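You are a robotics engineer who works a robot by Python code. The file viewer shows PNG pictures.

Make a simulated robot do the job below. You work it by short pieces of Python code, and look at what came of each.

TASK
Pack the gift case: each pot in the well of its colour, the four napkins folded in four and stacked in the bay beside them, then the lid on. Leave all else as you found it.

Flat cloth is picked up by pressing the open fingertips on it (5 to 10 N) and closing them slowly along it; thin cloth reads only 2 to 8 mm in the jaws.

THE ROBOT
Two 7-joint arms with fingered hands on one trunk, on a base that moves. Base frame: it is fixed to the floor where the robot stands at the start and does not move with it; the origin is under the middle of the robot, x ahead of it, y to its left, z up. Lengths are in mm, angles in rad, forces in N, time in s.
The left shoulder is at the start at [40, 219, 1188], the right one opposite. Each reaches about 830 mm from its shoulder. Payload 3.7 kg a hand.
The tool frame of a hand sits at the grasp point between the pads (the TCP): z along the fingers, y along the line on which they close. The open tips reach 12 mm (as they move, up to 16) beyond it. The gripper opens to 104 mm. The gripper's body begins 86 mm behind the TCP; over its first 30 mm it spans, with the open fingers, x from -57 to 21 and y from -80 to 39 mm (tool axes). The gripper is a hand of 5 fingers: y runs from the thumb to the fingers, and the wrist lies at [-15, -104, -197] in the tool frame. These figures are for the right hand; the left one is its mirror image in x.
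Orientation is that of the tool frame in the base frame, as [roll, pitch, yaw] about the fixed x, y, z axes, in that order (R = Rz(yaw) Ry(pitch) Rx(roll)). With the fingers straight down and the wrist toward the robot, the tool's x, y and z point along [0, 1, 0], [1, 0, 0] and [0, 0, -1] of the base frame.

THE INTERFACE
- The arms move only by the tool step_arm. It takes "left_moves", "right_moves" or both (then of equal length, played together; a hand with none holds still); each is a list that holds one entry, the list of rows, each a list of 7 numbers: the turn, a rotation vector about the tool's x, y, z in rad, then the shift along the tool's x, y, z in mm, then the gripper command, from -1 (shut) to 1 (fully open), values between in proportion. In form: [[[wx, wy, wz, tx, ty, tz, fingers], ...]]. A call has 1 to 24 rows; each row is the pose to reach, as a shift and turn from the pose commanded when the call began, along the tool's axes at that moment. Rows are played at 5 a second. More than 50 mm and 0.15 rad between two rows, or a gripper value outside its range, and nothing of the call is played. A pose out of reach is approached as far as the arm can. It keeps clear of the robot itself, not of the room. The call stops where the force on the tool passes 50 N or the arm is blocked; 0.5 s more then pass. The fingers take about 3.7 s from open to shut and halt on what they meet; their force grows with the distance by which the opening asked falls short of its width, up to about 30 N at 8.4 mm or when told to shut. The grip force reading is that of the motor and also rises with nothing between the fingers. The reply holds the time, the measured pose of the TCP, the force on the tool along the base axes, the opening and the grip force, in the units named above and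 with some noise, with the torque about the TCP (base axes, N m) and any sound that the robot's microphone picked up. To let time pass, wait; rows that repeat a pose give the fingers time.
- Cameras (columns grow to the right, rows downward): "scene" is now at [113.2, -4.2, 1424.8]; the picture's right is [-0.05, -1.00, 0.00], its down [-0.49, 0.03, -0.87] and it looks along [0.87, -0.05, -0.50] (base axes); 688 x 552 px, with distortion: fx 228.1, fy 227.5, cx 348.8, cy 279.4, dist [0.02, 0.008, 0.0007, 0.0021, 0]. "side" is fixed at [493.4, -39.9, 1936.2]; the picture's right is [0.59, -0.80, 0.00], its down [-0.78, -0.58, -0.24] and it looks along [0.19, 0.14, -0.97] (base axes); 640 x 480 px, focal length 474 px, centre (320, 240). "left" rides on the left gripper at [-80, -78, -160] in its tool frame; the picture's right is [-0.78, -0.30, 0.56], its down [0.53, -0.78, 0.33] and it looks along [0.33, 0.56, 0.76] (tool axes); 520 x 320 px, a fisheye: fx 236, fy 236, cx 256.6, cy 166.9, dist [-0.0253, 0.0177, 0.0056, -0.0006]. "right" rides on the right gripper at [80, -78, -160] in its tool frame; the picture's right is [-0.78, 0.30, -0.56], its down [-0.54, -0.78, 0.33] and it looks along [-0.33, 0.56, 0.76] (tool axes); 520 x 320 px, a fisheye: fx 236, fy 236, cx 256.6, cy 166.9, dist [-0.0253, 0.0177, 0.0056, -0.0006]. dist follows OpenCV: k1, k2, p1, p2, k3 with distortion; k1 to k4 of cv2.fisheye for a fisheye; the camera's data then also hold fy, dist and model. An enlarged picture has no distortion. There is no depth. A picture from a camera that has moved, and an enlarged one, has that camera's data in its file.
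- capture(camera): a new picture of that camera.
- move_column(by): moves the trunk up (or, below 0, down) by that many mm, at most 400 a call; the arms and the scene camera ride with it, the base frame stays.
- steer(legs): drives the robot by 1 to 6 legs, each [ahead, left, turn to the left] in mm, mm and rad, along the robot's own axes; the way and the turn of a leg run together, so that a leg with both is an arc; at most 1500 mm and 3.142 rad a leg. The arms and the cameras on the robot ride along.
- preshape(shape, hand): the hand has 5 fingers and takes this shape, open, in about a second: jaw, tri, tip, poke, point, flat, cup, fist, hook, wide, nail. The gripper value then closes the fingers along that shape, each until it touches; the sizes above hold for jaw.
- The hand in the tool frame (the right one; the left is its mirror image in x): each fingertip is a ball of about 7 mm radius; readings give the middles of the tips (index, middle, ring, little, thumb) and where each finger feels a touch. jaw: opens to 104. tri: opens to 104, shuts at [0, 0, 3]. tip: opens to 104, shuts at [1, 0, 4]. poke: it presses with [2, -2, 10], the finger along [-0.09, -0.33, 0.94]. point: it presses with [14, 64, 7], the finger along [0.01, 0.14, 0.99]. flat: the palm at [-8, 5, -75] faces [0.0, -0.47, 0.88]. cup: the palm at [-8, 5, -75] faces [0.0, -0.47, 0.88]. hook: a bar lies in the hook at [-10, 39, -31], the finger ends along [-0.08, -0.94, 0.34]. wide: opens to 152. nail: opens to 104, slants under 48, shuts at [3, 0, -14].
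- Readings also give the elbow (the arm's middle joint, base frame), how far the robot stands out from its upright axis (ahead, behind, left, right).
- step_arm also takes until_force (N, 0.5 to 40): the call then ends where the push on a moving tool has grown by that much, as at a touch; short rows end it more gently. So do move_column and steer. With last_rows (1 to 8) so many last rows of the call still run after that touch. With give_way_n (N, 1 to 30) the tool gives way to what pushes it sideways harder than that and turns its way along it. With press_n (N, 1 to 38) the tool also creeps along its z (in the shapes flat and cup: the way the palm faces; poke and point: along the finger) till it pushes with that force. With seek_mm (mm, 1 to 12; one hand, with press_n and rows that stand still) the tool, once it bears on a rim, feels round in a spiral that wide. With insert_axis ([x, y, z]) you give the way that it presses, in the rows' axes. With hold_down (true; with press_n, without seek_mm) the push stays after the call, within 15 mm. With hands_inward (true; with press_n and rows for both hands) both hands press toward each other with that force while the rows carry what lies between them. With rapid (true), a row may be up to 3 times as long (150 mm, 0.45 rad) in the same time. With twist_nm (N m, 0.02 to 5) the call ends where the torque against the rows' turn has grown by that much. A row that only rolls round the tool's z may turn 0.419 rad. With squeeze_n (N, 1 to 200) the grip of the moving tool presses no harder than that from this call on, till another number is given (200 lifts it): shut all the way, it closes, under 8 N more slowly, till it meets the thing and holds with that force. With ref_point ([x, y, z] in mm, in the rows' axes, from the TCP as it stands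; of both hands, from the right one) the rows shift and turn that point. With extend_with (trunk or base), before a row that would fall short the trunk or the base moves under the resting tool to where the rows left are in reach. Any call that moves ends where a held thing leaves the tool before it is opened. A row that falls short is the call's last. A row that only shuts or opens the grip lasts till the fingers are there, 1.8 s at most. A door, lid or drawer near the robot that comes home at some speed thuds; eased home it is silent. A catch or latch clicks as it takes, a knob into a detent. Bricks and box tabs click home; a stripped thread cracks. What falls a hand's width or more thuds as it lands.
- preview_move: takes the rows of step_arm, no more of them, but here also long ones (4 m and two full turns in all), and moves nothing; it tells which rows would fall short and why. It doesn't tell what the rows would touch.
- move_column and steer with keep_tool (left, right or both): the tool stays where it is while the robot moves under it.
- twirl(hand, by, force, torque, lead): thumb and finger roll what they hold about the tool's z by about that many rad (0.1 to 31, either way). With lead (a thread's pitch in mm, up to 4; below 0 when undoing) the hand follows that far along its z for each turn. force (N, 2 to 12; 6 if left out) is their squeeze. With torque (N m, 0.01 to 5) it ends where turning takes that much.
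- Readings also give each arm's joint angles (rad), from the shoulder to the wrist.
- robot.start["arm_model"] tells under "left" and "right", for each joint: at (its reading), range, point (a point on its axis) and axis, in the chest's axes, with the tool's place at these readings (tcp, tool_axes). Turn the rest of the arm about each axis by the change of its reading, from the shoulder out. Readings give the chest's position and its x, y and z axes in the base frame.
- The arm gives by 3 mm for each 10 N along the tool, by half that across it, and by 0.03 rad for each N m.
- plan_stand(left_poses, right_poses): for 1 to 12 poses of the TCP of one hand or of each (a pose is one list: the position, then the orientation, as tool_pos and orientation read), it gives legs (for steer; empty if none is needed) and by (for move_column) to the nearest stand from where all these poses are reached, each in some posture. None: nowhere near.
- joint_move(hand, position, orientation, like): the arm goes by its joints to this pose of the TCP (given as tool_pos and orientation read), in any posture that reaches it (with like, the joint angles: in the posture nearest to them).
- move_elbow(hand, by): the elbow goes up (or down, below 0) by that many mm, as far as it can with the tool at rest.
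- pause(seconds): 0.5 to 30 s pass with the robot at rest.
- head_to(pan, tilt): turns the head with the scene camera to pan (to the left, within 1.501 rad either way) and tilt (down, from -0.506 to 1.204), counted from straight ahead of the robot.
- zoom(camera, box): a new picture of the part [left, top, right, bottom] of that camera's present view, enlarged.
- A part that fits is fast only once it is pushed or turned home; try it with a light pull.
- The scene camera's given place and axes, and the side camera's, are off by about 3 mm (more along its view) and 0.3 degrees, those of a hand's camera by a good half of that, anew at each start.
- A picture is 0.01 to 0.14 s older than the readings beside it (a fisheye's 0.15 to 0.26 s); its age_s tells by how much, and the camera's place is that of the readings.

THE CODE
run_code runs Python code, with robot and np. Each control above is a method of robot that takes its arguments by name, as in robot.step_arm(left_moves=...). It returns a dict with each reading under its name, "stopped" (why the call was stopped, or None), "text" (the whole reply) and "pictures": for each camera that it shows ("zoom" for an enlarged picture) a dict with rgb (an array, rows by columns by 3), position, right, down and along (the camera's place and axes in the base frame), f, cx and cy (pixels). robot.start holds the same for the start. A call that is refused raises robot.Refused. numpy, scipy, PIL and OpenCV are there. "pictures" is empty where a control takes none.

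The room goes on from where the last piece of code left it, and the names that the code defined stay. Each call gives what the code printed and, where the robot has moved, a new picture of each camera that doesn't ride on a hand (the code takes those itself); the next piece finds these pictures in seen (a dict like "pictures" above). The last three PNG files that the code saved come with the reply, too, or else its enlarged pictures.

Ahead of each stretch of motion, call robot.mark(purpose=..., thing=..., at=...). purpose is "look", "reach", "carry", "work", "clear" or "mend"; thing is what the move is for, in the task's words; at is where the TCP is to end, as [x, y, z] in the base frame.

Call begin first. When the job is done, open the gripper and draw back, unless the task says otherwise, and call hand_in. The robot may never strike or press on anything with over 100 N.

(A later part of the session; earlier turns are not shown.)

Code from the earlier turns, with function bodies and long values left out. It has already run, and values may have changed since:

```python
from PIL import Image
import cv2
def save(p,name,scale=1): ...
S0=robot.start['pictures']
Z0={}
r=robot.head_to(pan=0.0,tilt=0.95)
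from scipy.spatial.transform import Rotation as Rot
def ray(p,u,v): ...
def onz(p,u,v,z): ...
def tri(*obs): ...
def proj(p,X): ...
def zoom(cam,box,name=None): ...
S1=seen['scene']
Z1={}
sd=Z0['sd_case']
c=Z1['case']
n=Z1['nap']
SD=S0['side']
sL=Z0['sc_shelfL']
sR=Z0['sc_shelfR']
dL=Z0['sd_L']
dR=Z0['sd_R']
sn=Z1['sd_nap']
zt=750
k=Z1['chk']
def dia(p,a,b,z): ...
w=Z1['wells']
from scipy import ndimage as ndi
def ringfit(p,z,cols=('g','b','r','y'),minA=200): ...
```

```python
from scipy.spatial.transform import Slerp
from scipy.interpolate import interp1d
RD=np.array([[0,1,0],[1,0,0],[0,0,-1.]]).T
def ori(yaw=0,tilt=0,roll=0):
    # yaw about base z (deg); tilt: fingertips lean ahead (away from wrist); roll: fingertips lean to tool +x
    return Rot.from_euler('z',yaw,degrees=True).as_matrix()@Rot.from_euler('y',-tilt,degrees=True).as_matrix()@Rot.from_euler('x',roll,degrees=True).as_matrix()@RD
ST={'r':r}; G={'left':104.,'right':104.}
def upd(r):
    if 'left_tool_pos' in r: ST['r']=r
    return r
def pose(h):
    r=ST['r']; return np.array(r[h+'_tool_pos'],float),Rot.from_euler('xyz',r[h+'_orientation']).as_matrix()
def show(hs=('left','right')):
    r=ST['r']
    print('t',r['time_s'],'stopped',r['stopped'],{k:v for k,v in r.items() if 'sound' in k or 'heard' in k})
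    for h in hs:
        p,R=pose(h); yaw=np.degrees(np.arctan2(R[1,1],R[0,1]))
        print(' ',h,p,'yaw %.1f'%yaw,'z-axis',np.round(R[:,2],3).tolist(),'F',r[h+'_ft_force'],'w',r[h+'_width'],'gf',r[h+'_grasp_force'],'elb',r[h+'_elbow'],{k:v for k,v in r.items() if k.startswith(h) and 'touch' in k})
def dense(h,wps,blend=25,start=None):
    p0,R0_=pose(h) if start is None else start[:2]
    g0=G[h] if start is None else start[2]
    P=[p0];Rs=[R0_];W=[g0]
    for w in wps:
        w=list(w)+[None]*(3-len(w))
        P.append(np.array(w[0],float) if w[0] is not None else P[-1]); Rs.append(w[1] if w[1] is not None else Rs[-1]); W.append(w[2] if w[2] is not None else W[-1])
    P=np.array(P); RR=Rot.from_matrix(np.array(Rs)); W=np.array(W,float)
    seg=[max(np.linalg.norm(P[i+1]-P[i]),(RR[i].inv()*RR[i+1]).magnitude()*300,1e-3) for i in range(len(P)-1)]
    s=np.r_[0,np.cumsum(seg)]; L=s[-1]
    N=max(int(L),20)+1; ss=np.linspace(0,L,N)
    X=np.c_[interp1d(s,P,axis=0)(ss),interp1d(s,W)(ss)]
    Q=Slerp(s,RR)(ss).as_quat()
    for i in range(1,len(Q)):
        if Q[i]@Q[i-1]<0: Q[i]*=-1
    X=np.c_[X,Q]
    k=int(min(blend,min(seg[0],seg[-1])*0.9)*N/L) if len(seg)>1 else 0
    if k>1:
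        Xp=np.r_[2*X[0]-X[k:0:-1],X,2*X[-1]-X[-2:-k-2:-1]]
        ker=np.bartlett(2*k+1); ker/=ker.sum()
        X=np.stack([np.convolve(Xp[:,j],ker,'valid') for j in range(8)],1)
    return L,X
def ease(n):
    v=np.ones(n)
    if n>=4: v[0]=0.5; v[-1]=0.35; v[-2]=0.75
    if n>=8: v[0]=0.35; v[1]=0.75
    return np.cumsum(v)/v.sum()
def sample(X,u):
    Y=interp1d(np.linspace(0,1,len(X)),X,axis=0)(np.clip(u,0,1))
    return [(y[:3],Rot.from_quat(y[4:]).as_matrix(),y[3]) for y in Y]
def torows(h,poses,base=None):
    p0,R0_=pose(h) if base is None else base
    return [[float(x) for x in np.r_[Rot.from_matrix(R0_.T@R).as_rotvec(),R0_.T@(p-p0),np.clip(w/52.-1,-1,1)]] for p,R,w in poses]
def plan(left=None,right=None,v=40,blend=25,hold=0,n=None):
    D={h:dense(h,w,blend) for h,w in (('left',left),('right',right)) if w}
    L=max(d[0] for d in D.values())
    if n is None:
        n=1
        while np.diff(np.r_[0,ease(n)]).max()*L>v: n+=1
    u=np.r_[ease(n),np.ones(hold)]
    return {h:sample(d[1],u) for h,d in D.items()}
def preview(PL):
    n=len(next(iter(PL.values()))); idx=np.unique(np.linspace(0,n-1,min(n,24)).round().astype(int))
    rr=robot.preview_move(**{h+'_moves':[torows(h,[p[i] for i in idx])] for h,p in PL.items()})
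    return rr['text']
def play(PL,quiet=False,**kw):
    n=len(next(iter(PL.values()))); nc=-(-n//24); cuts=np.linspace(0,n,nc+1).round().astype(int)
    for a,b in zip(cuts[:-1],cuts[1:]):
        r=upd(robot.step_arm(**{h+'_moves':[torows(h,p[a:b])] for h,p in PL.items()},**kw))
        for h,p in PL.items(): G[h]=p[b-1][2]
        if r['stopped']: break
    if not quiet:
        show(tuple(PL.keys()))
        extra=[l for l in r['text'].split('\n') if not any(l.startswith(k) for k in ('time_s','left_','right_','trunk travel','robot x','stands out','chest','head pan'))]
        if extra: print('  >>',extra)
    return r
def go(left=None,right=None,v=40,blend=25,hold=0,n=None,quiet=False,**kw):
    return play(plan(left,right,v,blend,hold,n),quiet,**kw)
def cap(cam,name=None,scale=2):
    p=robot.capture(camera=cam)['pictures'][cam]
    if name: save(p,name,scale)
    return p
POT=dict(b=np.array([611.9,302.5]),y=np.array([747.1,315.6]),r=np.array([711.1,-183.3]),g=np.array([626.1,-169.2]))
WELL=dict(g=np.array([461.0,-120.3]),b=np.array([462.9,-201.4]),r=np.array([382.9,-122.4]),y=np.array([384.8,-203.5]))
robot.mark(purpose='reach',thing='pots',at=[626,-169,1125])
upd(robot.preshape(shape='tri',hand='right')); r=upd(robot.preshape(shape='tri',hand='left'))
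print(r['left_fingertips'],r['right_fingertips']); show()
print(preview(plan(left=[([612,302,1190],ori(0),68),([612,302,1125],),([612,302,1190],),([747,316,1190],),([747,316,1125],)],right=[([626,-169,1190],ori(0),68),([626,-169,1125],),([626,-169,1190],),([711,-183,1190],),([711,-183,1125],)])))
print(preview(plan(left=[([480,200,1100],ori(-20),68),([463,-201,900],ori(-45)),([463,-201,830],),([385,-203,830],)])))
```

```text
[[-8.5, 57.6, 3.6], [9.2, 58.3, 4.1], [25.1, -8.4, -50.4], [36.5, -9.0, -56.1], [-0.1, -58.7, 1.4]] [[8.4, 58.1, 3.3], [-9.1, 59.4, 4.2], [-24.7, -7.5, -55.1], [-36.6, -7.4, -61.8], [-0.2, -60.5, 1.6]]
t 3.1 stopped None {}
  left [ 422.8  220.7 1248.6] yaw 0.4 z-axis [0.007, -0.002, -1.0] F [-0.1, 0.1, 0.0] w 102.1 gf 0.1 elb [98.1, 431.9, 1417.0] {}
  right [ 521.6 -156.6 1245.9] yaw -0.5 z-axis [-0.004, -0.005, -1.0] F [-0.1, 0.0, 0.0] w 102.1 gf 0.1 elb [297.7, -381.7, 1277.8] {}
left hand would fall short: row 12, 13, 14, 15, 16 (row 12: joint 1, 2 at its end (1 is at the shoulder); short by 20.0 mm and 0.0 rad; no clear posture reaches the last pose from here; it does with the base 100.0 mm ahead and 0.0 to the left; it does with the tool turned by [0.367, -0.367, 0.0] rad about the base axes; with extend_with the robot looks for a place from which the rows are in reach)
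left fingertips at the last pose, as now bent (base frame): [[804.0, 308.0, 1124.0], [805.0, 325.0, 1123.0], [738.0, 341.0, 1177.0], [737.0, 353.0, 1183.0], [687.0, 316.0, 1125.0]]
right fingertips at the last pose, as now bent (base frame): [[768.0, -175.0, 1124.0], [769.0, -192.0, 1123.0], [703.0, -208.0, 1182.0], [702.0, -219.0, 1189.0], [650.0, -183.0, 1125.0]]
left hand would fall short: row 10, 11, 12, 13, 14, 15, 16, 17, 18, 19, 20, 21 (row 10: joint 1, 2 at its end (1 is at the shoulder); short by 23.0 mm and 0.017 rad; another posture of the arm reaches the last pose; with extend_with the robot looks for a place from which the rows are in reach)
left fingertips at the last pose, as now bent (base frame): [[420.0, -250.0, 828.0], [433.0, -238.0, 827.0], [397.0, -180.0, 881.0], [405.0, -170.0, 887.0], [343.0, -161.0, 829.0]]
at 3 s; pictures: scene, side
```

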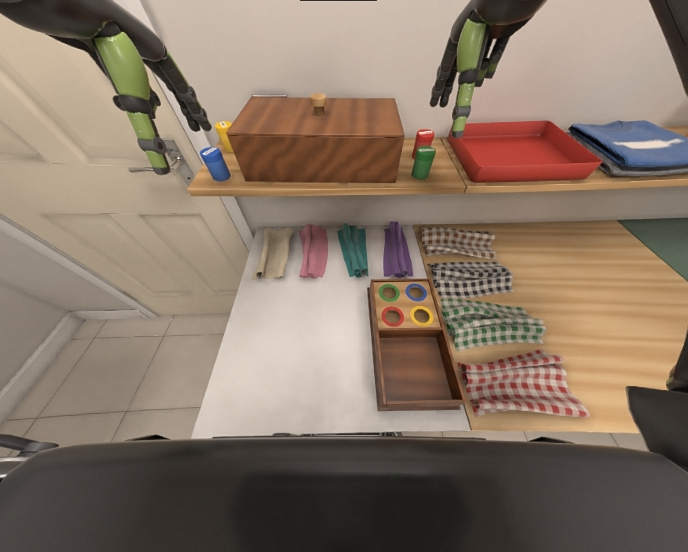

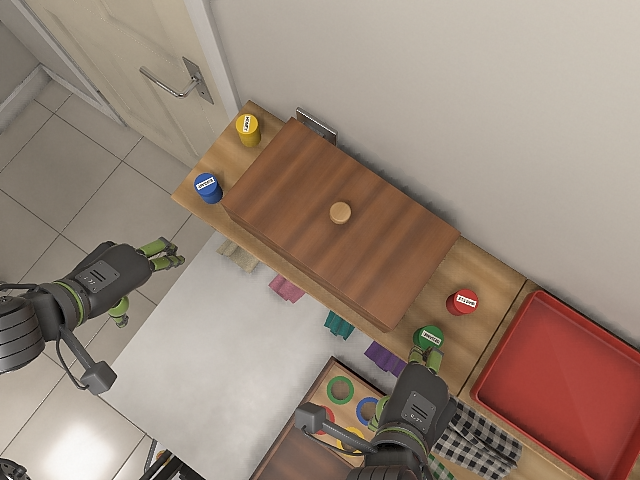

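```python
from scipy.optimize import least_squares
AM=robot.start['arm_model']
def chest(r=None):
    r=r or ST['r']; return np.array(r['chest position'],float),np.array(r['chest axes'],float).T
def fk(h,q,ch=None):
    m=AM[h]; cp,cR=ch or chest()
    R=np.eye(3);t=np.zeros(3);pts=[]
    for i in range(7):
        a=np.array(m['axis'][i]);a=a/np.linalg.norm(a);p=np.array(m['point'][i])
        pts.append(R@p+t)
        th=q[i]-m['at'][i]; K=np.array([[0,-a[2],a[1]],[a[2],0,-a[0]],[-a[1],a[0],0]])
        Ri=np.eye(3)+np.sin(th)*K+(1-np.cos(th))*K@K
        t=t+R@(p-Ri@p);R=R@Ri
    return cp+cR@(R@np.array(m['tcp'])+t), cR@R@np.array(m['tool_axes']).T, [cp+cR@x for x in pts]
def ik(h,p,R,q0,ch=None,w=3.0,margin=0.08):
    rg=np.array(AM[h]['range']); lo=rg[:,0]+margin; hi=rg[:,1]-margin; q0=np.clip(q0,lo+1e-4,hi-1e-4)
    def f(q):
        pp,RR,_=fk(h,q,ch); E=RR.T@R
        return np.r_[pp-p,300*Rot.from_matrix(E).as_rotvec(),w*(q-q0)]
    s=least_squares(f,q0,bounds=(lo,hi))
    return s.x,np.linalg.norm(s.fun[:6])
np.set_printoptions(precision=2,suppress=True,linewidth=160)
for h in ('left','right'):
    print(fk(h,ST['r'][h+'_joint angles'])[0],pose(h)[0])
rng=np.random.default_rng(0)
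def sols(h,p,R,ch=None,n=25):
    rg=np.array(AM[h]['range']); out=[]
    for i in range(n):
        q,e=ik(h,np.array(p,float),R,rng.uniform(rg[:,0],rg[:,1]),ch,w=0.3)
        if e<2: out.append((q,fk(h,q,ch)[2][3],np.min(np.minimum(q-rg[:,0],rg[:,1]-q))))
    out.sort(key=lambda s:-s[2]); return out
for tag,p,R in [('blue',[612,302,1180],ori(0)),('yellow',[747,316,1125],ori(0)),('yellow up',[747,316,1160],ori(0)),('well',[463,-201,830],ori(-45))]:
    print(tag)
    for q,e,m in sols('left',p,R)[:8]: print('  ',q,e,round(m,2))
```

```text
[ 420.37  220.16 1249.93] [ 422.8  220.7 1248.6]
[ 519.37 -156.26 1247.02] [ 521.6 -156.6 1245.9]
blue
   [ 2.05  0.8  -1.74  1.28 -1.6   1.27 -2.65] [ 250.81  432.31 1294.13] 0.36
   [ 1.55  0.68 -0.82  1.28  1.01 -1.67  0.37] [ 295.85  407.91 1195.41] 0.34
   [ 1.67  0.75 -1.08  1.28 -1.97  1.55 -2.71] [ 281.69  422.93 1222.68] 0.29
   [ 1.49  0.63 -0.68  1.28  0.9  -1.73  0.33] [ 304.18  396.08 1180.95] 0.28
   [ 1.44  0.58 -0.57  1.28  0.81 -1.78  0.28] [ 311.31  384.05 1169.55] 0.23
   [-0.91  2.39  1.08  1.28 -1.41  1.12 -2.66] [ 238.01  423.18 1330.39] 0.18
   [ 1.41  0.53 -0.47  1.28 -2.42  1.82 -2.9 ] [ 317.55  371.94 1160.44] 0.1
   [ 1.35  0.4  -0.25  1.28  0.49 -1.91  0.11] [ 331.49  338.21 1143.37] 0.1
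yellow
yellow up
well
   [ 1.46 -0.17 -1.99  1.25 -2.16  0.71 -2.11] [ 346.62  147.06 1144.78] 0.23
   [ 0.82 -0.18 -1.12  1.25  0.43 -1.17  0.4 ] [272.78 144.62 984.7 ] 0.22
   [ 1.5  -0.19 -2.05  1.25  1.02 -0.67  1.07] [ 346.71  141.69 1156.23] 0.21
   [ 0.78 -0.2  -1.06  1.25  0.38 -1.19  0.35] [263.56 138.51 976.85] 0.2
   [ 0.76 -0.21 -1.04  1.25  0.36 -1.2   0.33] [259.51 135.67 973.74] 0.19
   [ 1.54 -0.21 -2.11  1.25 -2.09  0.63 -2.02] [ 345.98  135.08 1168.38] 0.19
   [ 1.56 -0.23 -2.14  1.25  1.07 -0.61  1.14] [ 345.29  131.45 1174.44] 0.17
   [ 0.66 -0.29 -0.88  1.25  0.23 -1.24  0.19] [233.28 115.08 958.08] 0.12
at 3 s; pictures: none, as the robot has not moved
```

```python
qn=np.array([1.6,0.7,-0.9,1.2,1.0,-1.6,0.4])
for dz in (0,40):
  cp,cR=chest(); ch=(cp+[0,0,dz],cR)
  for yaw in (0,12):
    for tilt in (0,4,7,10):
        o=[]
        for p in ([747,316,1125],[735,316,1150]):
            q,e=ik('left',np.array(p,float),ori(yaw,tilt),qn,ch,w=0.3); o.append((q,round(e,1)))
        print(dz,yaw,tilt,o)
qn=np.array(ST['r']['right_joint angles'])
for p in ([711,-183,1125],[711,-183,1170]):
    print(ik('right',np.array(p,float),ori(0,0),qn,w=0.3))
print([l for l in ST['r']['text'].split('\n') if 'trunk' in l])
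```

```text
0 0 0 [(array([ 1.76,  0.24, -1.14,  0.13,  1.19, -1.15, -0.12]), np.float64(12.9)), (array([ 1.8 ,  0.24, -1.11,  0.13,  1.16, -1.2 , -0.13]), np.float64(8.3))]
0 0 4 [(array([ 1.74,  0.23, -0.93,  0.13,  1.01, -1.11, -0.14]), np.float64(1.1)), (array([ 1.72,  0.33, -0.93,  0.37,  0.98, -1.22, -0.03]), np.float64(0.0))]
0 0 7 [(array([ 1.63,  0.37, -0.93,  0.48,  0.97, -1.15,  0.02]), np.float64(0.0)), (array([ 1.65,  0.42, -0.93,  0.58,  0.97, -1.22,  0.07]), np.float64(0.0))]
0 0 10 [(array([ 1.58,  0.44, -0.93,  0.64,  0.95, -1.13,  0.1 ]), np.float64(0.0)), (array([ 1.61,  0.47, -0.92,  0.72,  0.95, -1.2 ,  0.13]), np.float64(0.0))]
0 12 0 [(array([ 1.75,  0.2 , -1.  ,  0.13,  0.91, -1.16,  0.13]), np.float64(9.4)), (array([ 1.8 ,  0.2 , -0.97,  0.13,  0.88, -1.22,  0.12]), np.float64(4.8))]
0 12 4 [(array([ 1.69,  0.28, -1.  ,  0.34,  0.88, -1.17,  0.22]), np.float64(0.0)), (array([ 1.7 ,  0.34, -1.  ,  0.48,  0.87, -1.26,  0.27]), np.float64(0.0))]
0 12 7 [(array([ 1.63,  0.37, -1.  ,  0.56,  0.84, -1.19,  0.33]), np.float64(0.0)), (array([ 1.65,  0.41, -1.  ,  0.65,  0.84, -1.26,  0.35]), np.float64(0.0))]
0 12 10 [(array([ 1.59,  0.43, -1.  ,  0.7 ,  0.81, -1.18,  0.4 ]), np.float64(0.0)), (array([ 1.61,  0.46, -0.99,  0.77,  0.81, -1.25,  0.42]), np.float64(0.0))]
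40 0 0 [(array([ 1.69,  0.24, -1.09,  0.13,  1.16, -1.1 , -0.13]), np.float64(7.0)), (array([ 1.73,  0.23, -0.93,  0.13,  1.  , -1.17, -0.14]), np.float64(1.0))]
40 0 4 [(array([ 1.6 ,  0.34, -0.93,  0.4 ,  0.98, -1.12, -0.01]), np.float64(0.0)), (array([ 1.6 ,  0.4 , -0.93,  0.55,  0.97, -1.2 ,  0.05]), np.float64(0.0))]
40 0 7 [(array([ 1.54,  0.42, -0.93,  0.59,  0.96, -1.11,  0.08]), np.float64(0.0)), (array([ 1.56,  0.46, -0.93,  0.69,  0.96, -1.18,  0.12]), np.float64(0.0))]
40 0 10 [(array([ 1.49,  0.48, -0.93,  0.72,  0.94, -1.08,  0.14]), np.float64(0.0)), (array([ 1.51,  0.51, -0.93,  0.8 ,  0.94, -1.15,  0.18]), np.float64(0.0))]
40 12 0 [(array([ 1.69,  0.2 , -1.  ,  0.13,  0.91, -1.11,  0.13]), np.float64(3.4)), (array([ 1.68,  0.28, -1.  ,  0.33,  0.89, -1.23,  0.21]), np.float64(0.0))]
40 12 4 [(array([ 1.59,  0.35, -1.  ,  0.5 ,  0.86, -1.16,  0.31]), np.float64(0.0)), (array([ 1.6 ,  0.4 , -1.  ,  0.62,  0.85, -1.24,  0.35]), np.float64(0.0))]
40 12 7 [(array([ 1.54,  0.41, -1.  ,  0.66,  0.82, -1.16,  0.39]), np.float64(0.0)), (array([ 1.56,  0.45, -1.  ,  0.75,  0.82, -1.23,  0.41]), np.float64(0.0))]
40 12 10 [(array([ 1.5 ,  0.46, -1.  ,  0.77,  0.78, -1.14,  0.45]), np.float64(0.0)), (array([ 1.52,  0.5 , -0.99,  0.85,  0.79, -1.21,  0.47]), np.float64(0.0))]
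(array([ 1.7 ,  0.31, -1.26,  0.75,  1.13, -1.3 ,  0.42]), np.float64(0.0014591616768522863))
(array([ 1.79,  0.24, -1.24,  0.6 ,  1.15, -1.35,  0.34]), np.float64(0.0022803859255350442))
['trunk travel left (down, up): [-425.0, 46.0]']
at 3 s; pictures: none, as the robot has not moved
```

```python
q0=np.array(ST['r']['left_joint angles'])
for tgt in ([590,302,1215],[612,302,1200]):
  for like in ([1.7,0.8,-1.0,1.3,1.1,-1.65,0.5],[2.0,0.85,-1.4,1.3,1.4,-1.5,0.7]):
    q1,e=ik('left',np.array(tgt,float),ori(0),np.array(like),w=1); print(q1,e)
    for u in np.linspace(0,1,9):
        p,R,pts=fk('left',q0+(q1-q0)*u); print('   ',p,R[:,2],pts[3])
```

```text
[ 1.71  0.75 -0.99  1.31  1.16 -1.67  0.43] 0.0004705844157904379
    [ 420.37  220.16 1249.93] [ 0.01 -0.   -1.  ] [  98.45  431.55 1417.25]
    [ 423.17  335.25 1287.31] [ 0.14 -0.07 -0.99] [  48.13  476.61 1374.39]
    [ 413.21  429.88 1283.24] [ 0.22 -0.16 -0.96] [  22.58  510.19 1314.84]
    [ 413.92  488.19 1247.01] [ 0.24 -0.26 -0.94] [  26.6   530.51 1251.15]
    [ 436.46  503.55 1200.12] [ 0.21 -0.35 -0.91] [  58.97  536.46 1196.79]
    [ 477.34  479.5  1164.55] [ 0.14 -0.4  -0.91] [ 112.62  527.78 1163.31]
    [ 524.21  427.77 1153.84] [ 0.05 -0.36 -0.93] [ 176.12  505.   1157.95]
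    [ 564.36  363.87 1171.41] [-0.01 -0.23 -0.97] [ 236.12  469.45 1182.16]
    [ 590.  302. 1215.] [-0.  0. -1.] [ 280.16  423.07 1231.4 ]
[ 1.95  0.82 -1.43  1.31  1.41 -1.47  0.49] 0.0012086196730814384
    [ 420.37  220.16 1249.93] [ 0.01 -0.   -1.  ] [  98.45  431.55 1417.25]
    [ 421.71  337.63 1283.66] [ 0.13 -0.1  -0.99] [  42.77  475.6  1375.92]
    [ 411.68  429.77 1274.37] [ 0.21 -0.23 -0.95] [  14.3   508.89 1316.4 ]
    [ 415.6   480.31 1233.97] [ 0.23 -0.35 -0.91] [  18.21  529.57 1253.35]
    [ 442.83  484.68 1186.94] [ 0.2  -0.45 -0.87] [  52.22  536.59 1202.25]
    [ 486.1   450.8  1155.19] [ 0.11 -0.49 -0.86] [ 107.12  529.76 1175.78]
    [ 531.03  395.93 1149.08] [ 0.02 -0.44 -0.9 ] [ 168.94  509.78 1180.79]
    [ 566.94  340.68 1169.21] [-0.03 -0.27 -0.96] [ 222.37  478.1  1216.9 ]
    [ 590.  302. 1215.] [-0.  0. -1.] [ 254.25  436.71 1276.92]
[ 1.69  0.71 -1.01  1.23  1.14 -1.61  0.4 ] 0.0012858389583854464
    [ 420.37  220.16 1249.93] [ 0.01 -0.   -1.  ] [  98.45  431.55 1417.25]
    [ 426.1   338.06 1288.69] [ 0.15 -0.08 -0.99] [  48.66  477.5  1373.13]
    [ 418.06  436.5  1283.71] [ 0.23 -0.17 -0.96] [  23.99  511.4  1312.23]
    [ 420.73  497.68 1244.22] [ 0.25 -0.27 -0.93] [  29.3   531.37 1247.32]
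    [ 445.97  513.72 1192.84] [ 0.22 -0.36 -0.9 ] [  63.22  536.28 1192.1 ]
    [ 490.23  488.04 1153.03] [ 0.15 -0.41 -0.9 ] [ 118.47  525.9  1158.27]
    [ 540.51  433.21 1139.35] [ 0.06 -0.37 -0.93] [ 183.33  500.89 1153.04]
    [ 583.69  366.12 1155.66] [-0.   -0.24 -0.97] [ 244.22  462.74 1177.69]
    [ 612.  302. 1200.] [ 0.  0. -1.] [ 288.55  413.61 1227.4 ]
[ 1.92  0.77 -1.44  1.23  1.4  -1.43  0.46] 0.002041318067677571
    [ 420.37  220.16 1249.93] [ 0.01 -0.   -1.  ] [  98.45  431.55 1417.25]
    [ 424.61  340.2  1284.28] [ 0.14 -0.11 -0.98] [  43.71  476.6  1374.54]
    [ 416.67  435.69 1273.44] [ 0.22 -0.24 -0.95] [  16.46  510.26 1313.7 ]
    [ 422.74  488.5  1229.43] [ 0.24 -0.36 -0.9 ] [  21.88  530.6  1249.51]
    [ 452.72  493.01 1177.88] [ 0.2  -0.47 -0.86] [  57.61  536.52 1197.62]
    [ 499.13  457.26 1142.05] [ 0.12 -0.51 -0.85] [ 114.27  527.89 1170.72]
    [ 547.16  399.61 1133.21] [ 0.02 -0.45 -0.89] [ 177.74  505.54 1175.65]
    [ 585.99  341.98 1152.49] [-0.03 -0.27 -0.96] [ 232.63  471.08 1211.94]
    [ 612.  302. 1200.] [ 0.  0. -1.] [ 265.74  426.73 1272.24]
at 3 s; pictures: none, as the robot has not moved
```

```python
q1,e=ik('left',np.array([555,302,1240.]),ori(0),np.array([1.9,0.85,-1.15,1.45,1.3,-1.7,0.5]),w=1); print(q1,e)
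print(np.array([fk('left',q0+(q1-q0)*u)[0] for u in np.linspace(0,1,9)]))
def rpy(R): return [float(x) for x in Rot.from_matrix(R).as_euler('xyz')]
robot.mark(purpose='reach',thing='blue pot and green pot',at=[612,302,1175])
r=upd(robot.joint_move(hand='left',position=[555,302,1240],orientation=rpy(ori(0)),like=[float(x) for x in q1])); show(); print(r['left_joint angles'])
PL=plan(left=[([605,302.5,1205],ori(0),80),([612,302.5,1172],None,70)],right=[([615,-168,1215],ori(0),80),([626,-169,1172],None,70)],v=35)
print(preview(PL))
if not r['stopped']:
    play(PL)
    robot.pause(seconds=0.5) if False else None
    Lp=cap('left','l.png'); Rp=cap('right','r.png')
```

```text
[ 1.86  0.84 -1.16  1.41  1.31 -1.67  0.51] 0.0002322520685241567
[[ 420.37  220.16 1249.93]
 [ 418.11  332.33 1284.96]
 [ 404.82  420.9  1280.83]
 [ 403.49  472.41 1247.86]
 [ 423.74  482.63 1207.36]
 [ 460.67  456.93 1179.53]
 [ 501.68  408.03 1175.36]
 [ 535.18  351.73 1196.35]
 [ 555.    302.   1240.  ]]
t 8.4 stopped None {}
  left [ 555.3  302.5 1239.4] yaw -0.2 z-axis [-0.004, 0.0, -1.0] F [-0.2, -0.2, -0.1] w 102.1 gf 0.0 elb [241.9, 448.0, 1275.9] {}
  right [ 521.7 -156.3 1246. ] yaw -0.5 z-axis [-0.004, -0.005, -1.0] F [0.0, 0.2, -0.2] w 102.1 gf 0.0 elb [297.7, -381.7, 1277.8] {}
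[1.962, 0.866, -1.316, 1.421, 1.401, -1.604, 0.529]
every row is in reach
left fingertips at the last pose, as now bent (base frame): [[670.0, 294.0, 1170.0], [671.0, 311.0, 1169.0], [605.0, 327.0, 1228.0], [604.0, 338.0, 1234.0], [552.0, 302.0, 1171.0]]
right fingertips at the last pose, as now bent (base frame): [[683.0, -162.0, 1171.0], [684.0, -179.0, 1170.0], [618.0, -195.0, 1228.0], [617.0, -206.0, 1235.0], [565.0, -170.0, 1171.0]]
t 10.7 stopped None {}
  left [ 611.9  302.6 1172.4] yaw 0.0 z-axis [0.004, 0.0, -1.0] F [-0.1, 0.0, 0.1] w 69.9 gf 0.1 elb [264.8, 436.0, 1248.0] {}
  right [ 625.  -169.7 1173.2] yaw -0.1 z-axis [0.002, 0.002, -1.0] F [-0.3, 0.0, 0.1] w 69.9 gf 0.2 elb [320.1, -360.0, 1241.2] {}
  >> ["left joints allow a turn about the tool's z of: [1.222, -1.745]", "right joints allow a turn about the tool's z of: [1.396, -1.396]"]
at 11 s; pictures: scene, side, l.png, r.png
```

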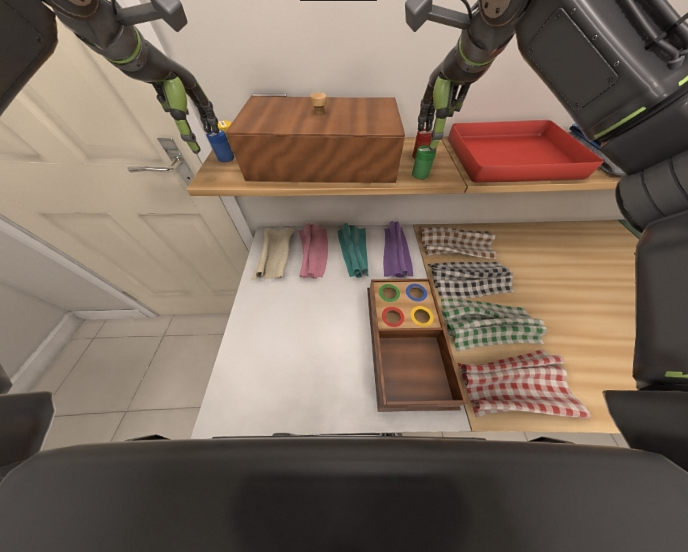

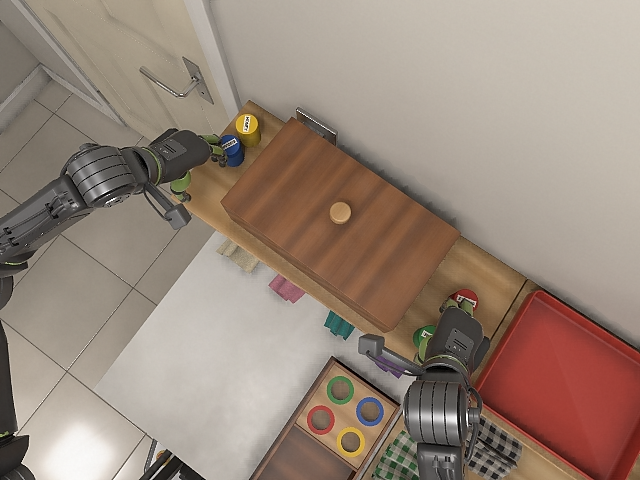

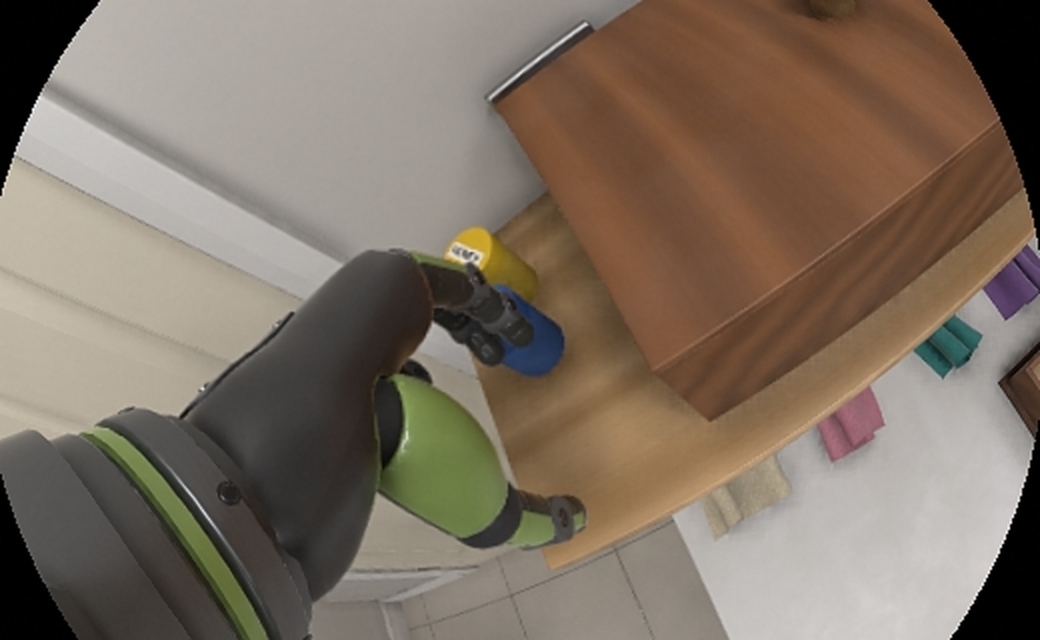

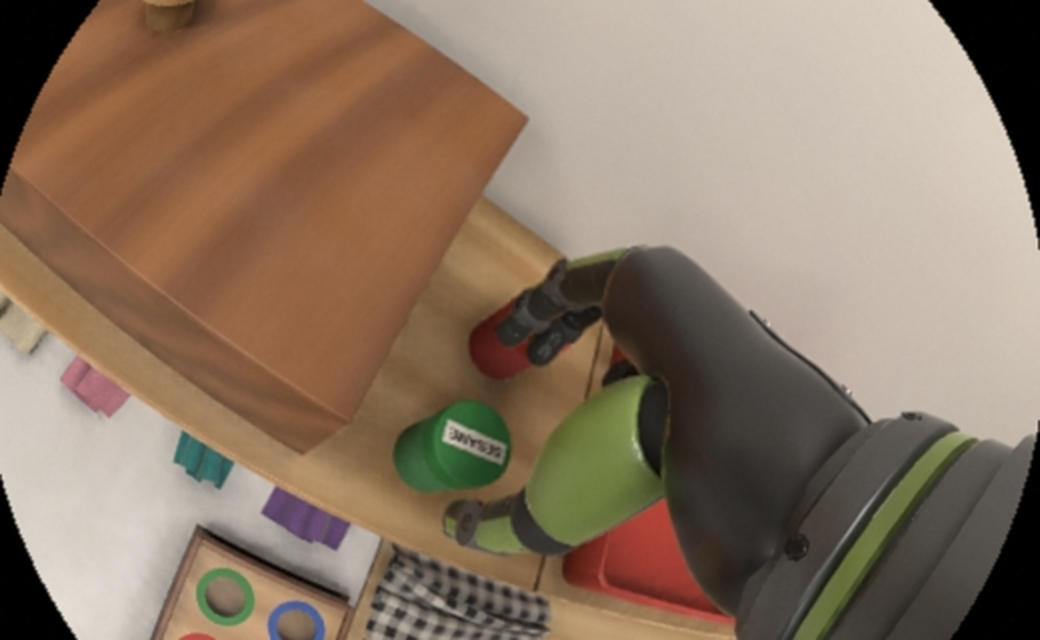

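```python
a=zoom('side',[190,100,290,175],'a.png'); b=zoom('scene',[190,110,260,166],'b.png')
print(r['chest position'],ST['r']['chest position'])
def overlay(p,polys,name,scale=2,crop=None):
    im=cv2.resize(p['rgb'].astype(np.uint8),None,fx=scale,fy=scale,interpolation=cv2.INTER_CUBIC)
    for P in polys:
        uv=(proj(p,P)+0.5)*scale-0.5
        for u,v in uv:
            if np.isfinite(u) and abs(u)<1e4 and abs(v)<1e4: cv2.circle(im,(int(round(u)),int(round(v))),1,(255,0,255),-1)
    if crop: im=im[crop[1]*scale:crop[3]*scale,crop[0]*scale:crop[2]*scale]
    Image.fromarray(im).save(name)
def circ(c,z,d=41,n=24):
    t=np.linspace(0,2*np.pi,n,endpoint=False); return np.c_[c[0]+d/2*np.cos(t),c[1]+d/2*np.sin(t),np.full(n,z)]
overlay(Rp,[circ(POT['g'],1140.5),circ(POT['g'],1082,40),circ(POT['r'],1082,40)],'c.png',5,[170,120,330,280])
```

```text
[3.2, 0.7, 1187.5] [3.9, 0.7, 1187.0]
at 11 s; pictures: a.png, b.png, c.png
```

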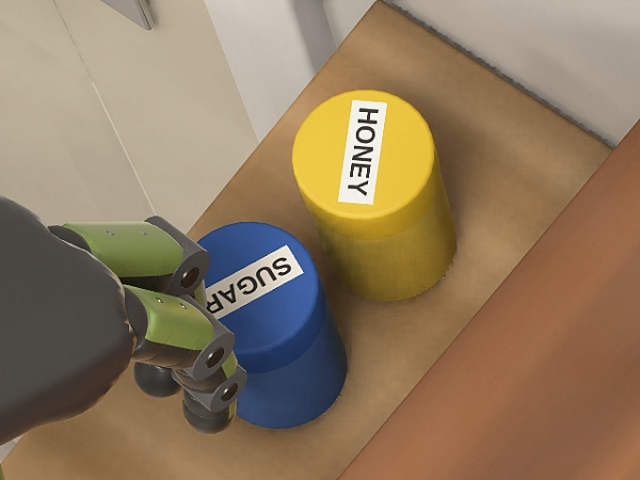

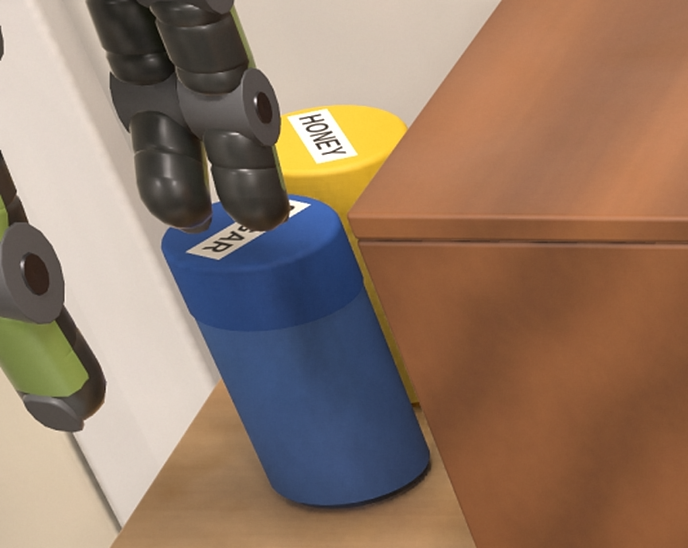

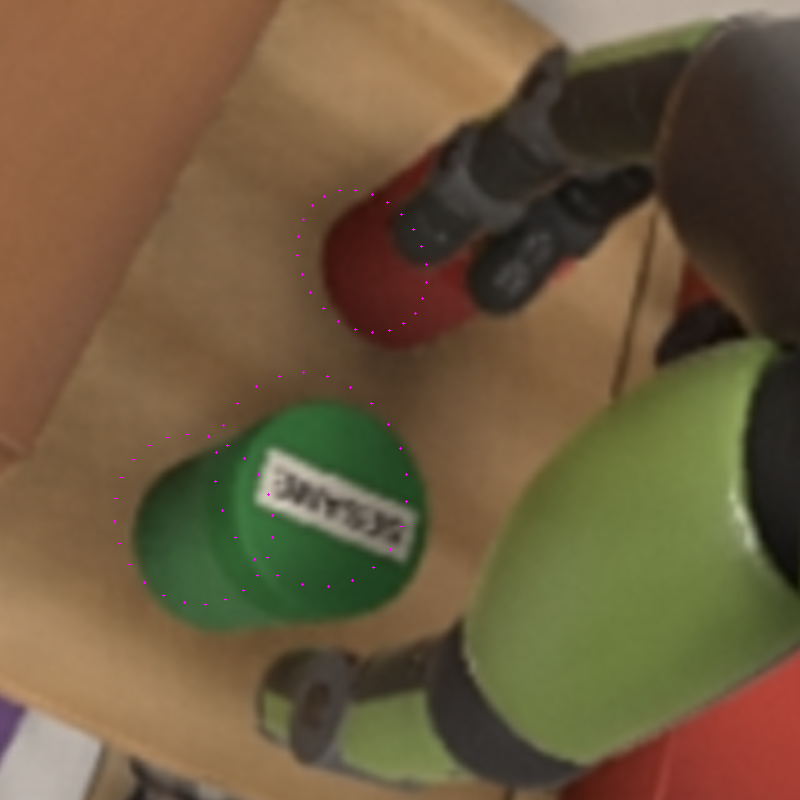

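```python
Lp=cap('left'); Rp=cap('right'); print(Lp['age_s'],Rp['age_s'],Lp['position'],Rp['position'])
a=zoom('side',[190,100,290,175]); b=zoom('scene',[190,110,260,166])
print('blue top',tri((a,248,286),(b,252,229)), onz(a,248,286,1142.4),'yellow',onz(a,364,153,1142.4))
POT['b']=onz(a,248,286,1142.4)[:2]
overlay(Rp,[circ(POT['g'],1140.5),circ(POT['g'],1082,40),circ(POT['r'],1082,40)],'c.png',5,[170,120,330,280])
overlay(Lp,[circ(POT['b'],1142),circ(POT['b'],1083,40),circ(POT['y'],1142),circ(POT['y'],1083,40)],'d.png',5,[180,80,340,280])
overlay(a,[circ(POT['b'],1142.4),circ(POT['b'],1083,40),circ(POT['y'],1142.4),circ(POT['y'],1083,40)],'a.png',1)
```

```text
0.24 0.251 [ 534.3  222.4 1332.3] [ 547.5  -90.2 1333.4]
blue top (array([ 694.38,  315.27, 1143.83]), array([1.02, 1.02])) [ 695.01  314.86 1142.4 ] yellow [ 746.9   314.16 1142.4 ]
at 11 s; pictures: c.png, d.png, a.png
```

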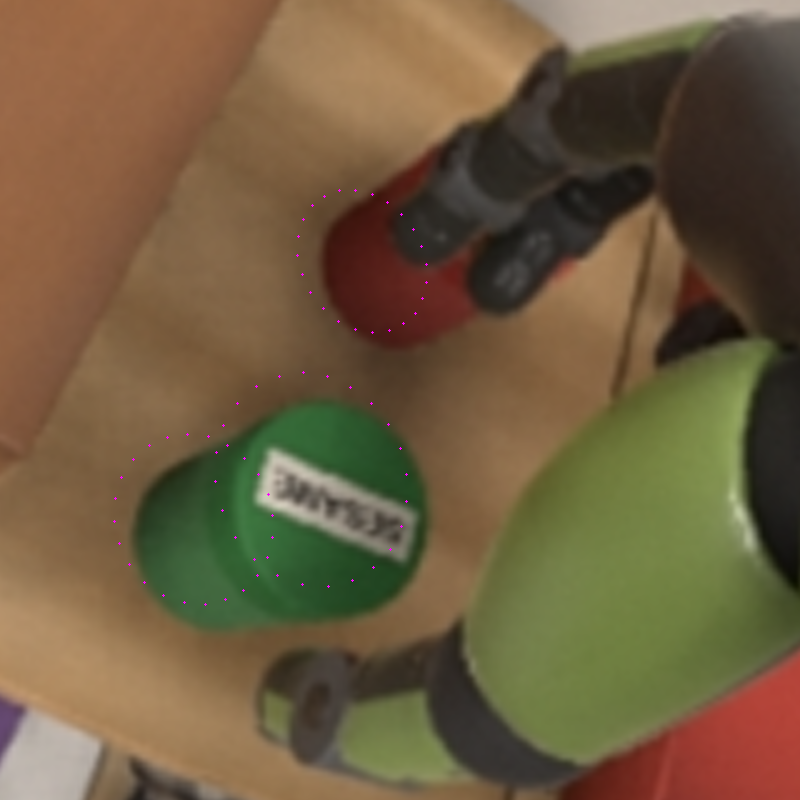

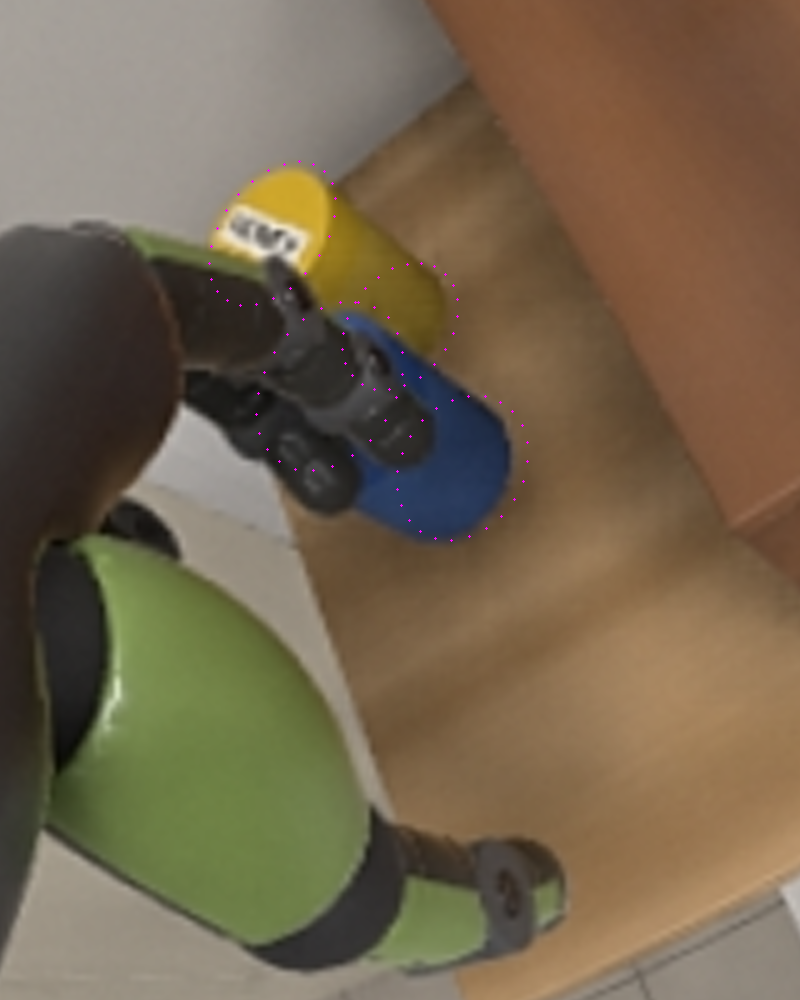

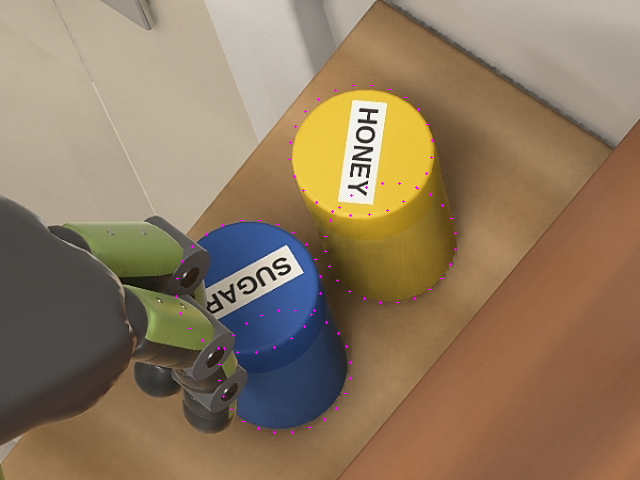

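```python
import time
robot.mark(purpose='reach',thing='green pot and blue pot',at=[623.5,-174.5,1124])
PL=plan(left=[([650,312,1178],ori(35),62),([694,317,1166],ori(58),58)],right=[([623.5,-174.5,1155],ori(0),62),([623.5,-174.5,1124],None,60)],v=35)
t=preview(PL); print(t)
if 'every row' in t:
    play(PL); time.sleep(0.3)
    Lp=cap('left'); Rp=cap('right')
    overlay(Rp,[circ([623.5,-174.5],1140.5),circ([623.5,-174.5],1082,40)],'c.png',5,[170,120,330,280])
    overlay(Lp,[circ(POT['b'],1142),circ(POT['b'],1083,40),circ(POT['y'],1142),circ(POT['y'],1083,40)],'d.png',5,[200,120,380,300])
```

```text
every row is in reach
left fingertips at the last pose, as now bent (base frame): [[724.0, 348.0, 1162.0], [708.0, 357.0, 1162.0], [669.0, 324.0, 1221.0], [658.0, 330.0, 1228.0], [671.0, 280.0, 1163.0]]
right fingertips at the last pose, as now bent (base frame): [[666.0, -166.0, 1120.0], [666.0, -184.0, 1120.0], [617.0, -200.0, 1179.0], [616.0, -212.0, 1186.0], [581.0, -175.0, 1121.0]]
t 13.5 stopped None {}
  left [ 695.7  316.3 1166.7] yaw 58.1 z-axis [-0.005, 0.001, -1.0] F [0.1, 0.2, -0.2] w 58.9 gf 0.0 elb [342.9, 240.1, 1280.9] {}
  right [ 623.9 -175.2 1124.2] yaw -0.1 z-axis [0.002, 0.002, -1.0] F [0.4, 0.5, -0.1] w 61.2 gf 0.0 elb [315.0, -376.1, 1212.9] {}
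  >> ["left joints allow a turn about the tool's z of: [1.396, 0.0]", "right joints allow a turn about the tool's z of: [1.571, -1.396]"]
at 14 s; pictures: scene, side, c.png, d.png
```

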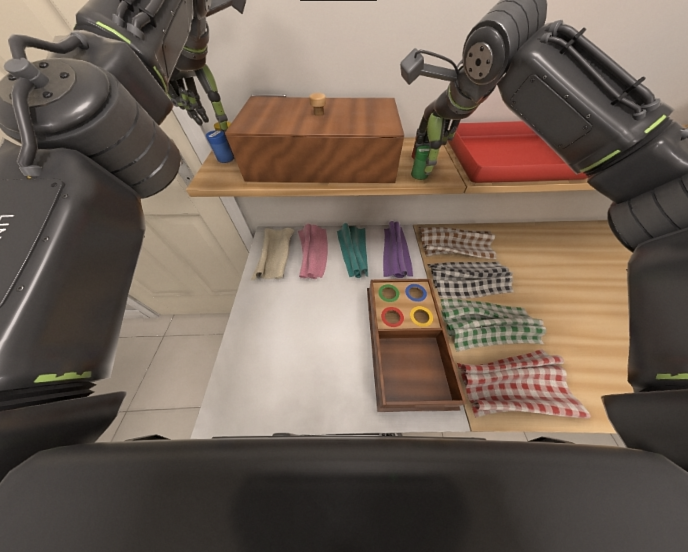

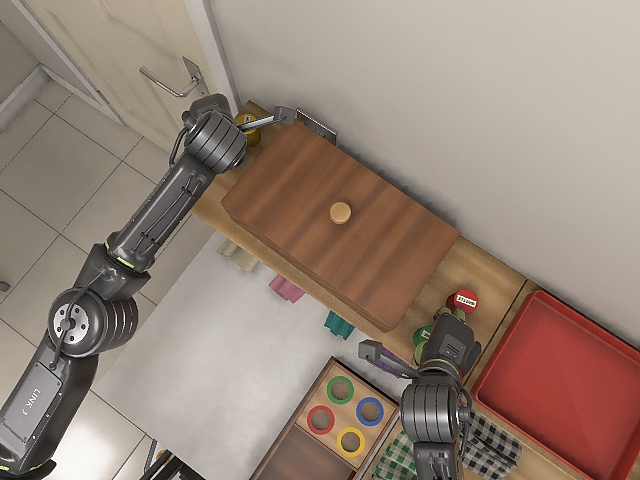

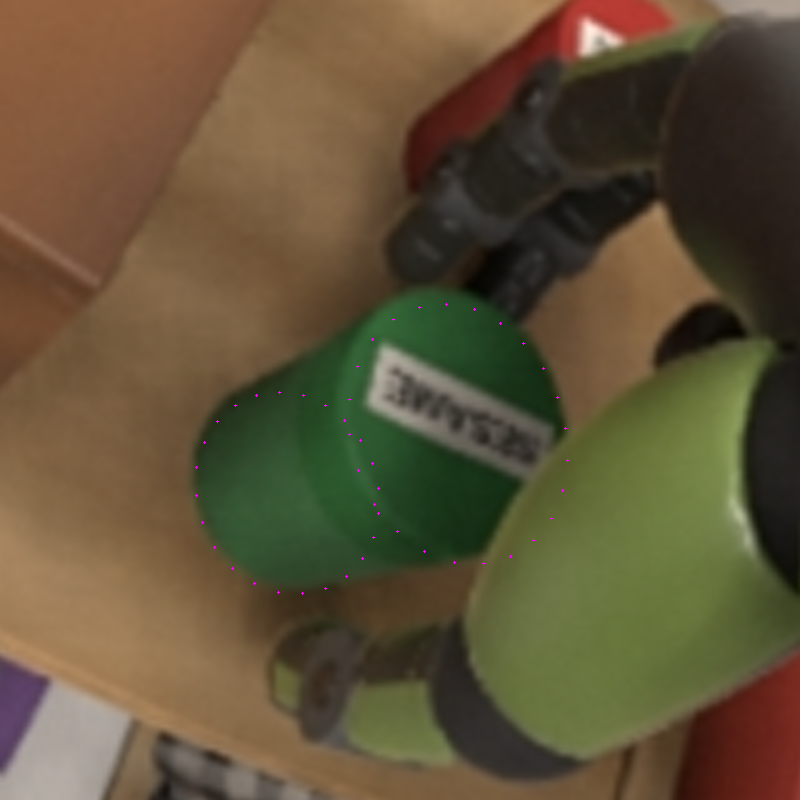

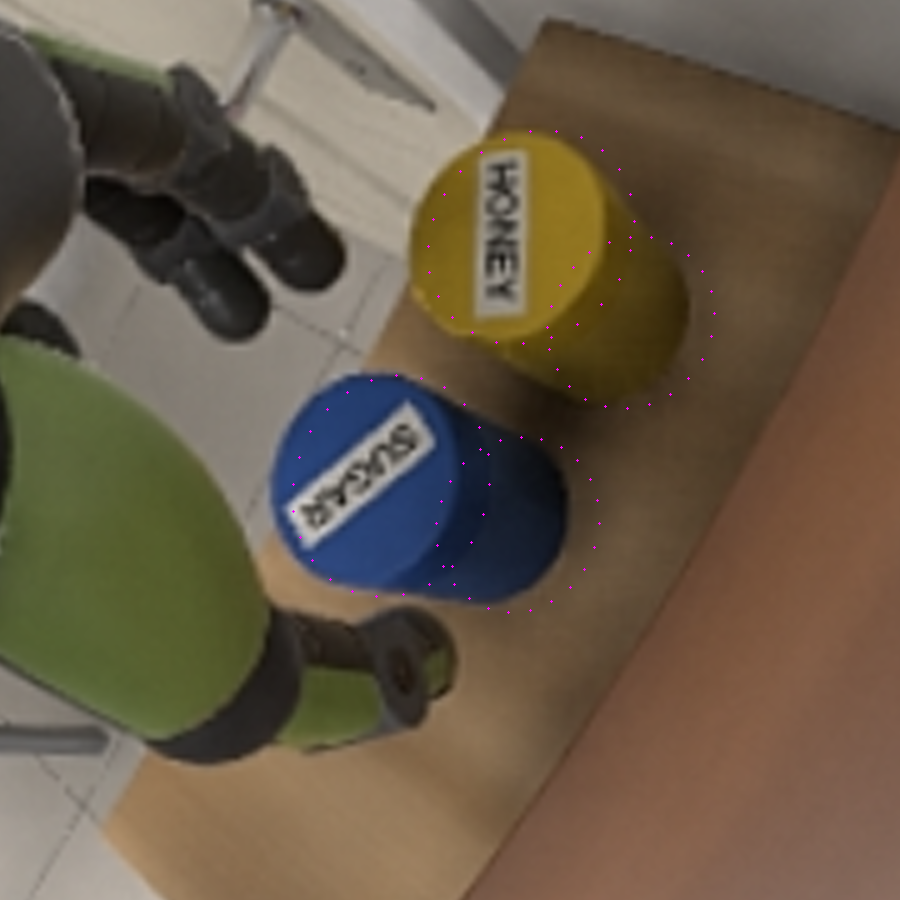

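```python
pb=onz(Lp,200+366/5-.4,120+480/5-.4,1142); py=onz(Lp,200+509/5-.4,120+237/5-.4,1142); print(pb,py,ST['r']['left_joint angles'])
PL=plan(left=[([pb[0],pb[1],1152],ori(58),56),([pb[0],pb[1],1125],None,56)],v=18)
t=preview(PL); print(t)
if 'every row' in t:
    robot.mark(purpose='reach',thing='blue pot',at=[pb[0],pb[1],1125])
    r=play(PL,until_force=5)
    if not r['stopped']:
        rows=[[0,0,0,0,0,0,-1.]]*2
        r=upd(robot.step_arm(left_moves=[rows],right_moves=[rows],squeeze_n=12)); G['left']=G['right']=0
        print(r['text'])
    time.sleep(.3)
    Lp=cap('left'); Rp=cap('right')
    p=pose('right')[0]; overlay(Rp,[circ(p,1140.5),circ(p,1082,40)],'c.png',5,[170,120,330,280])
    p=pose('left')[0]; overlay(Lp,[circ(p,1142),circ(p,1083,40)],'d.png',5,[190,120,350,280])
```

```text
[ 693.53  319.11 1142.  ] [ 745.12  318.66 1142.  ] [1.862, 0.129, -1.511, 0.215, 0.972, -1.552, 1.019]
every row is in reach
left fingertips at the last pose, as now bent (base frame): [[719.0, 345.0, 1121.0], [703.0, 355.0, 1121.0], [667.0, 327.0, 1180.0], [657.0, 332.0, 1186.0], [672.0, 288.0, 1122.0]]
t 16.2 stopped None {}
  left [ 692.6  319.  1124.5] yaw 58.1 z-axis [0.002, -0.003, -1.0] F [0.2, 0.1, 0.2] w 55.7 gf 0.0 elb [341.0, 298.0, 1254.0] {}
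  >> ["left joints allow a turn about the tool's z of: [1.571, -0.175]"]
time_s: 18.3
left_tool_pos: [692.6, 319.0, 1124.5]
left_orientation: [-3.14, 0.003, 2.585]
left_ft_force: [0.0, 0.1, 0.1]
left_mean force: [0.13, 0.11, 0.15]
left_wrist_torque: [0.0, 0.01, 0.01]
left_width: 33.6
left_grasp_force: 12.1
left_shape: tri
left_fingertips: [[-8.8, 22.3, 4.3], [8.5, 22.8, 3.3], [25.2, -7.3, -62.7], [36.4, -7.4, -67.2], [0.2, -24.6, 3.0]]
left_touch: [[-7.7, 17.9, 4.3], [7.3, 17.9, 3.5], -, -, [0.5, -19.4, 2.5]]
left_joint angles: [1.782, 0.314, -1.499, 0.588, 0.953, -1.599, 1.211]
left_elbow: [341.0, 298.0, 1254.0]
right_tool_pos: [624.2, -175.3, 1123.9]
right_orientation: [3.14, -0.002, 1.569]
right_ft_force: [0.1, 0.2, 0.4]
right_mean force: [0.25, 0.1, 0.35]
right_wrist_torque: [-0.04, 0.03, -0.02]
right_width: 32.8
right_grasp_force: 12.3
right_shape: tri
right_fingertips: [[9.0, 22.3, 4.1], [-7.7, 22.2, 3.2], [-24.5, -7.2, -61.9], [-36.1, -7.6, -68.5], [0.6, -26.4, 3.0]]
right_touch: [[8.1, 17.7, 3.7], [-6.5, 16.3, 3.4], -, -, [-0.1, -20.5, 3.3]]
right_joint angles: [1.637, 0.576, -1.223, 1.393, 1.094, -1.489, 0.754]
right_elbow: [315.1, -375.9, 1213.1]
left joints allow a turn about the tool's z of: [1.571, -0.175]
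right joints allow a turn about the tool's z of: [1.571, -1.396]
trunk travel left (down, up): [-425.0, 46.0]
robot x, y, heading: [-1.4, -1.4, 0.001]
stands out: [740.0, 320.0, 380.0, 450.0]
chest position: [4.8, -0.1, 1188.1]
chest axes: [[1.0, 0.0, -0.0038], [0.0, 1.0, 0.0], [0.0038, 0.0, 1.0]]
head pan, tilt: [0.002, 0.948]
at 18 s; pictures: scene, side, c.png, d.png
```

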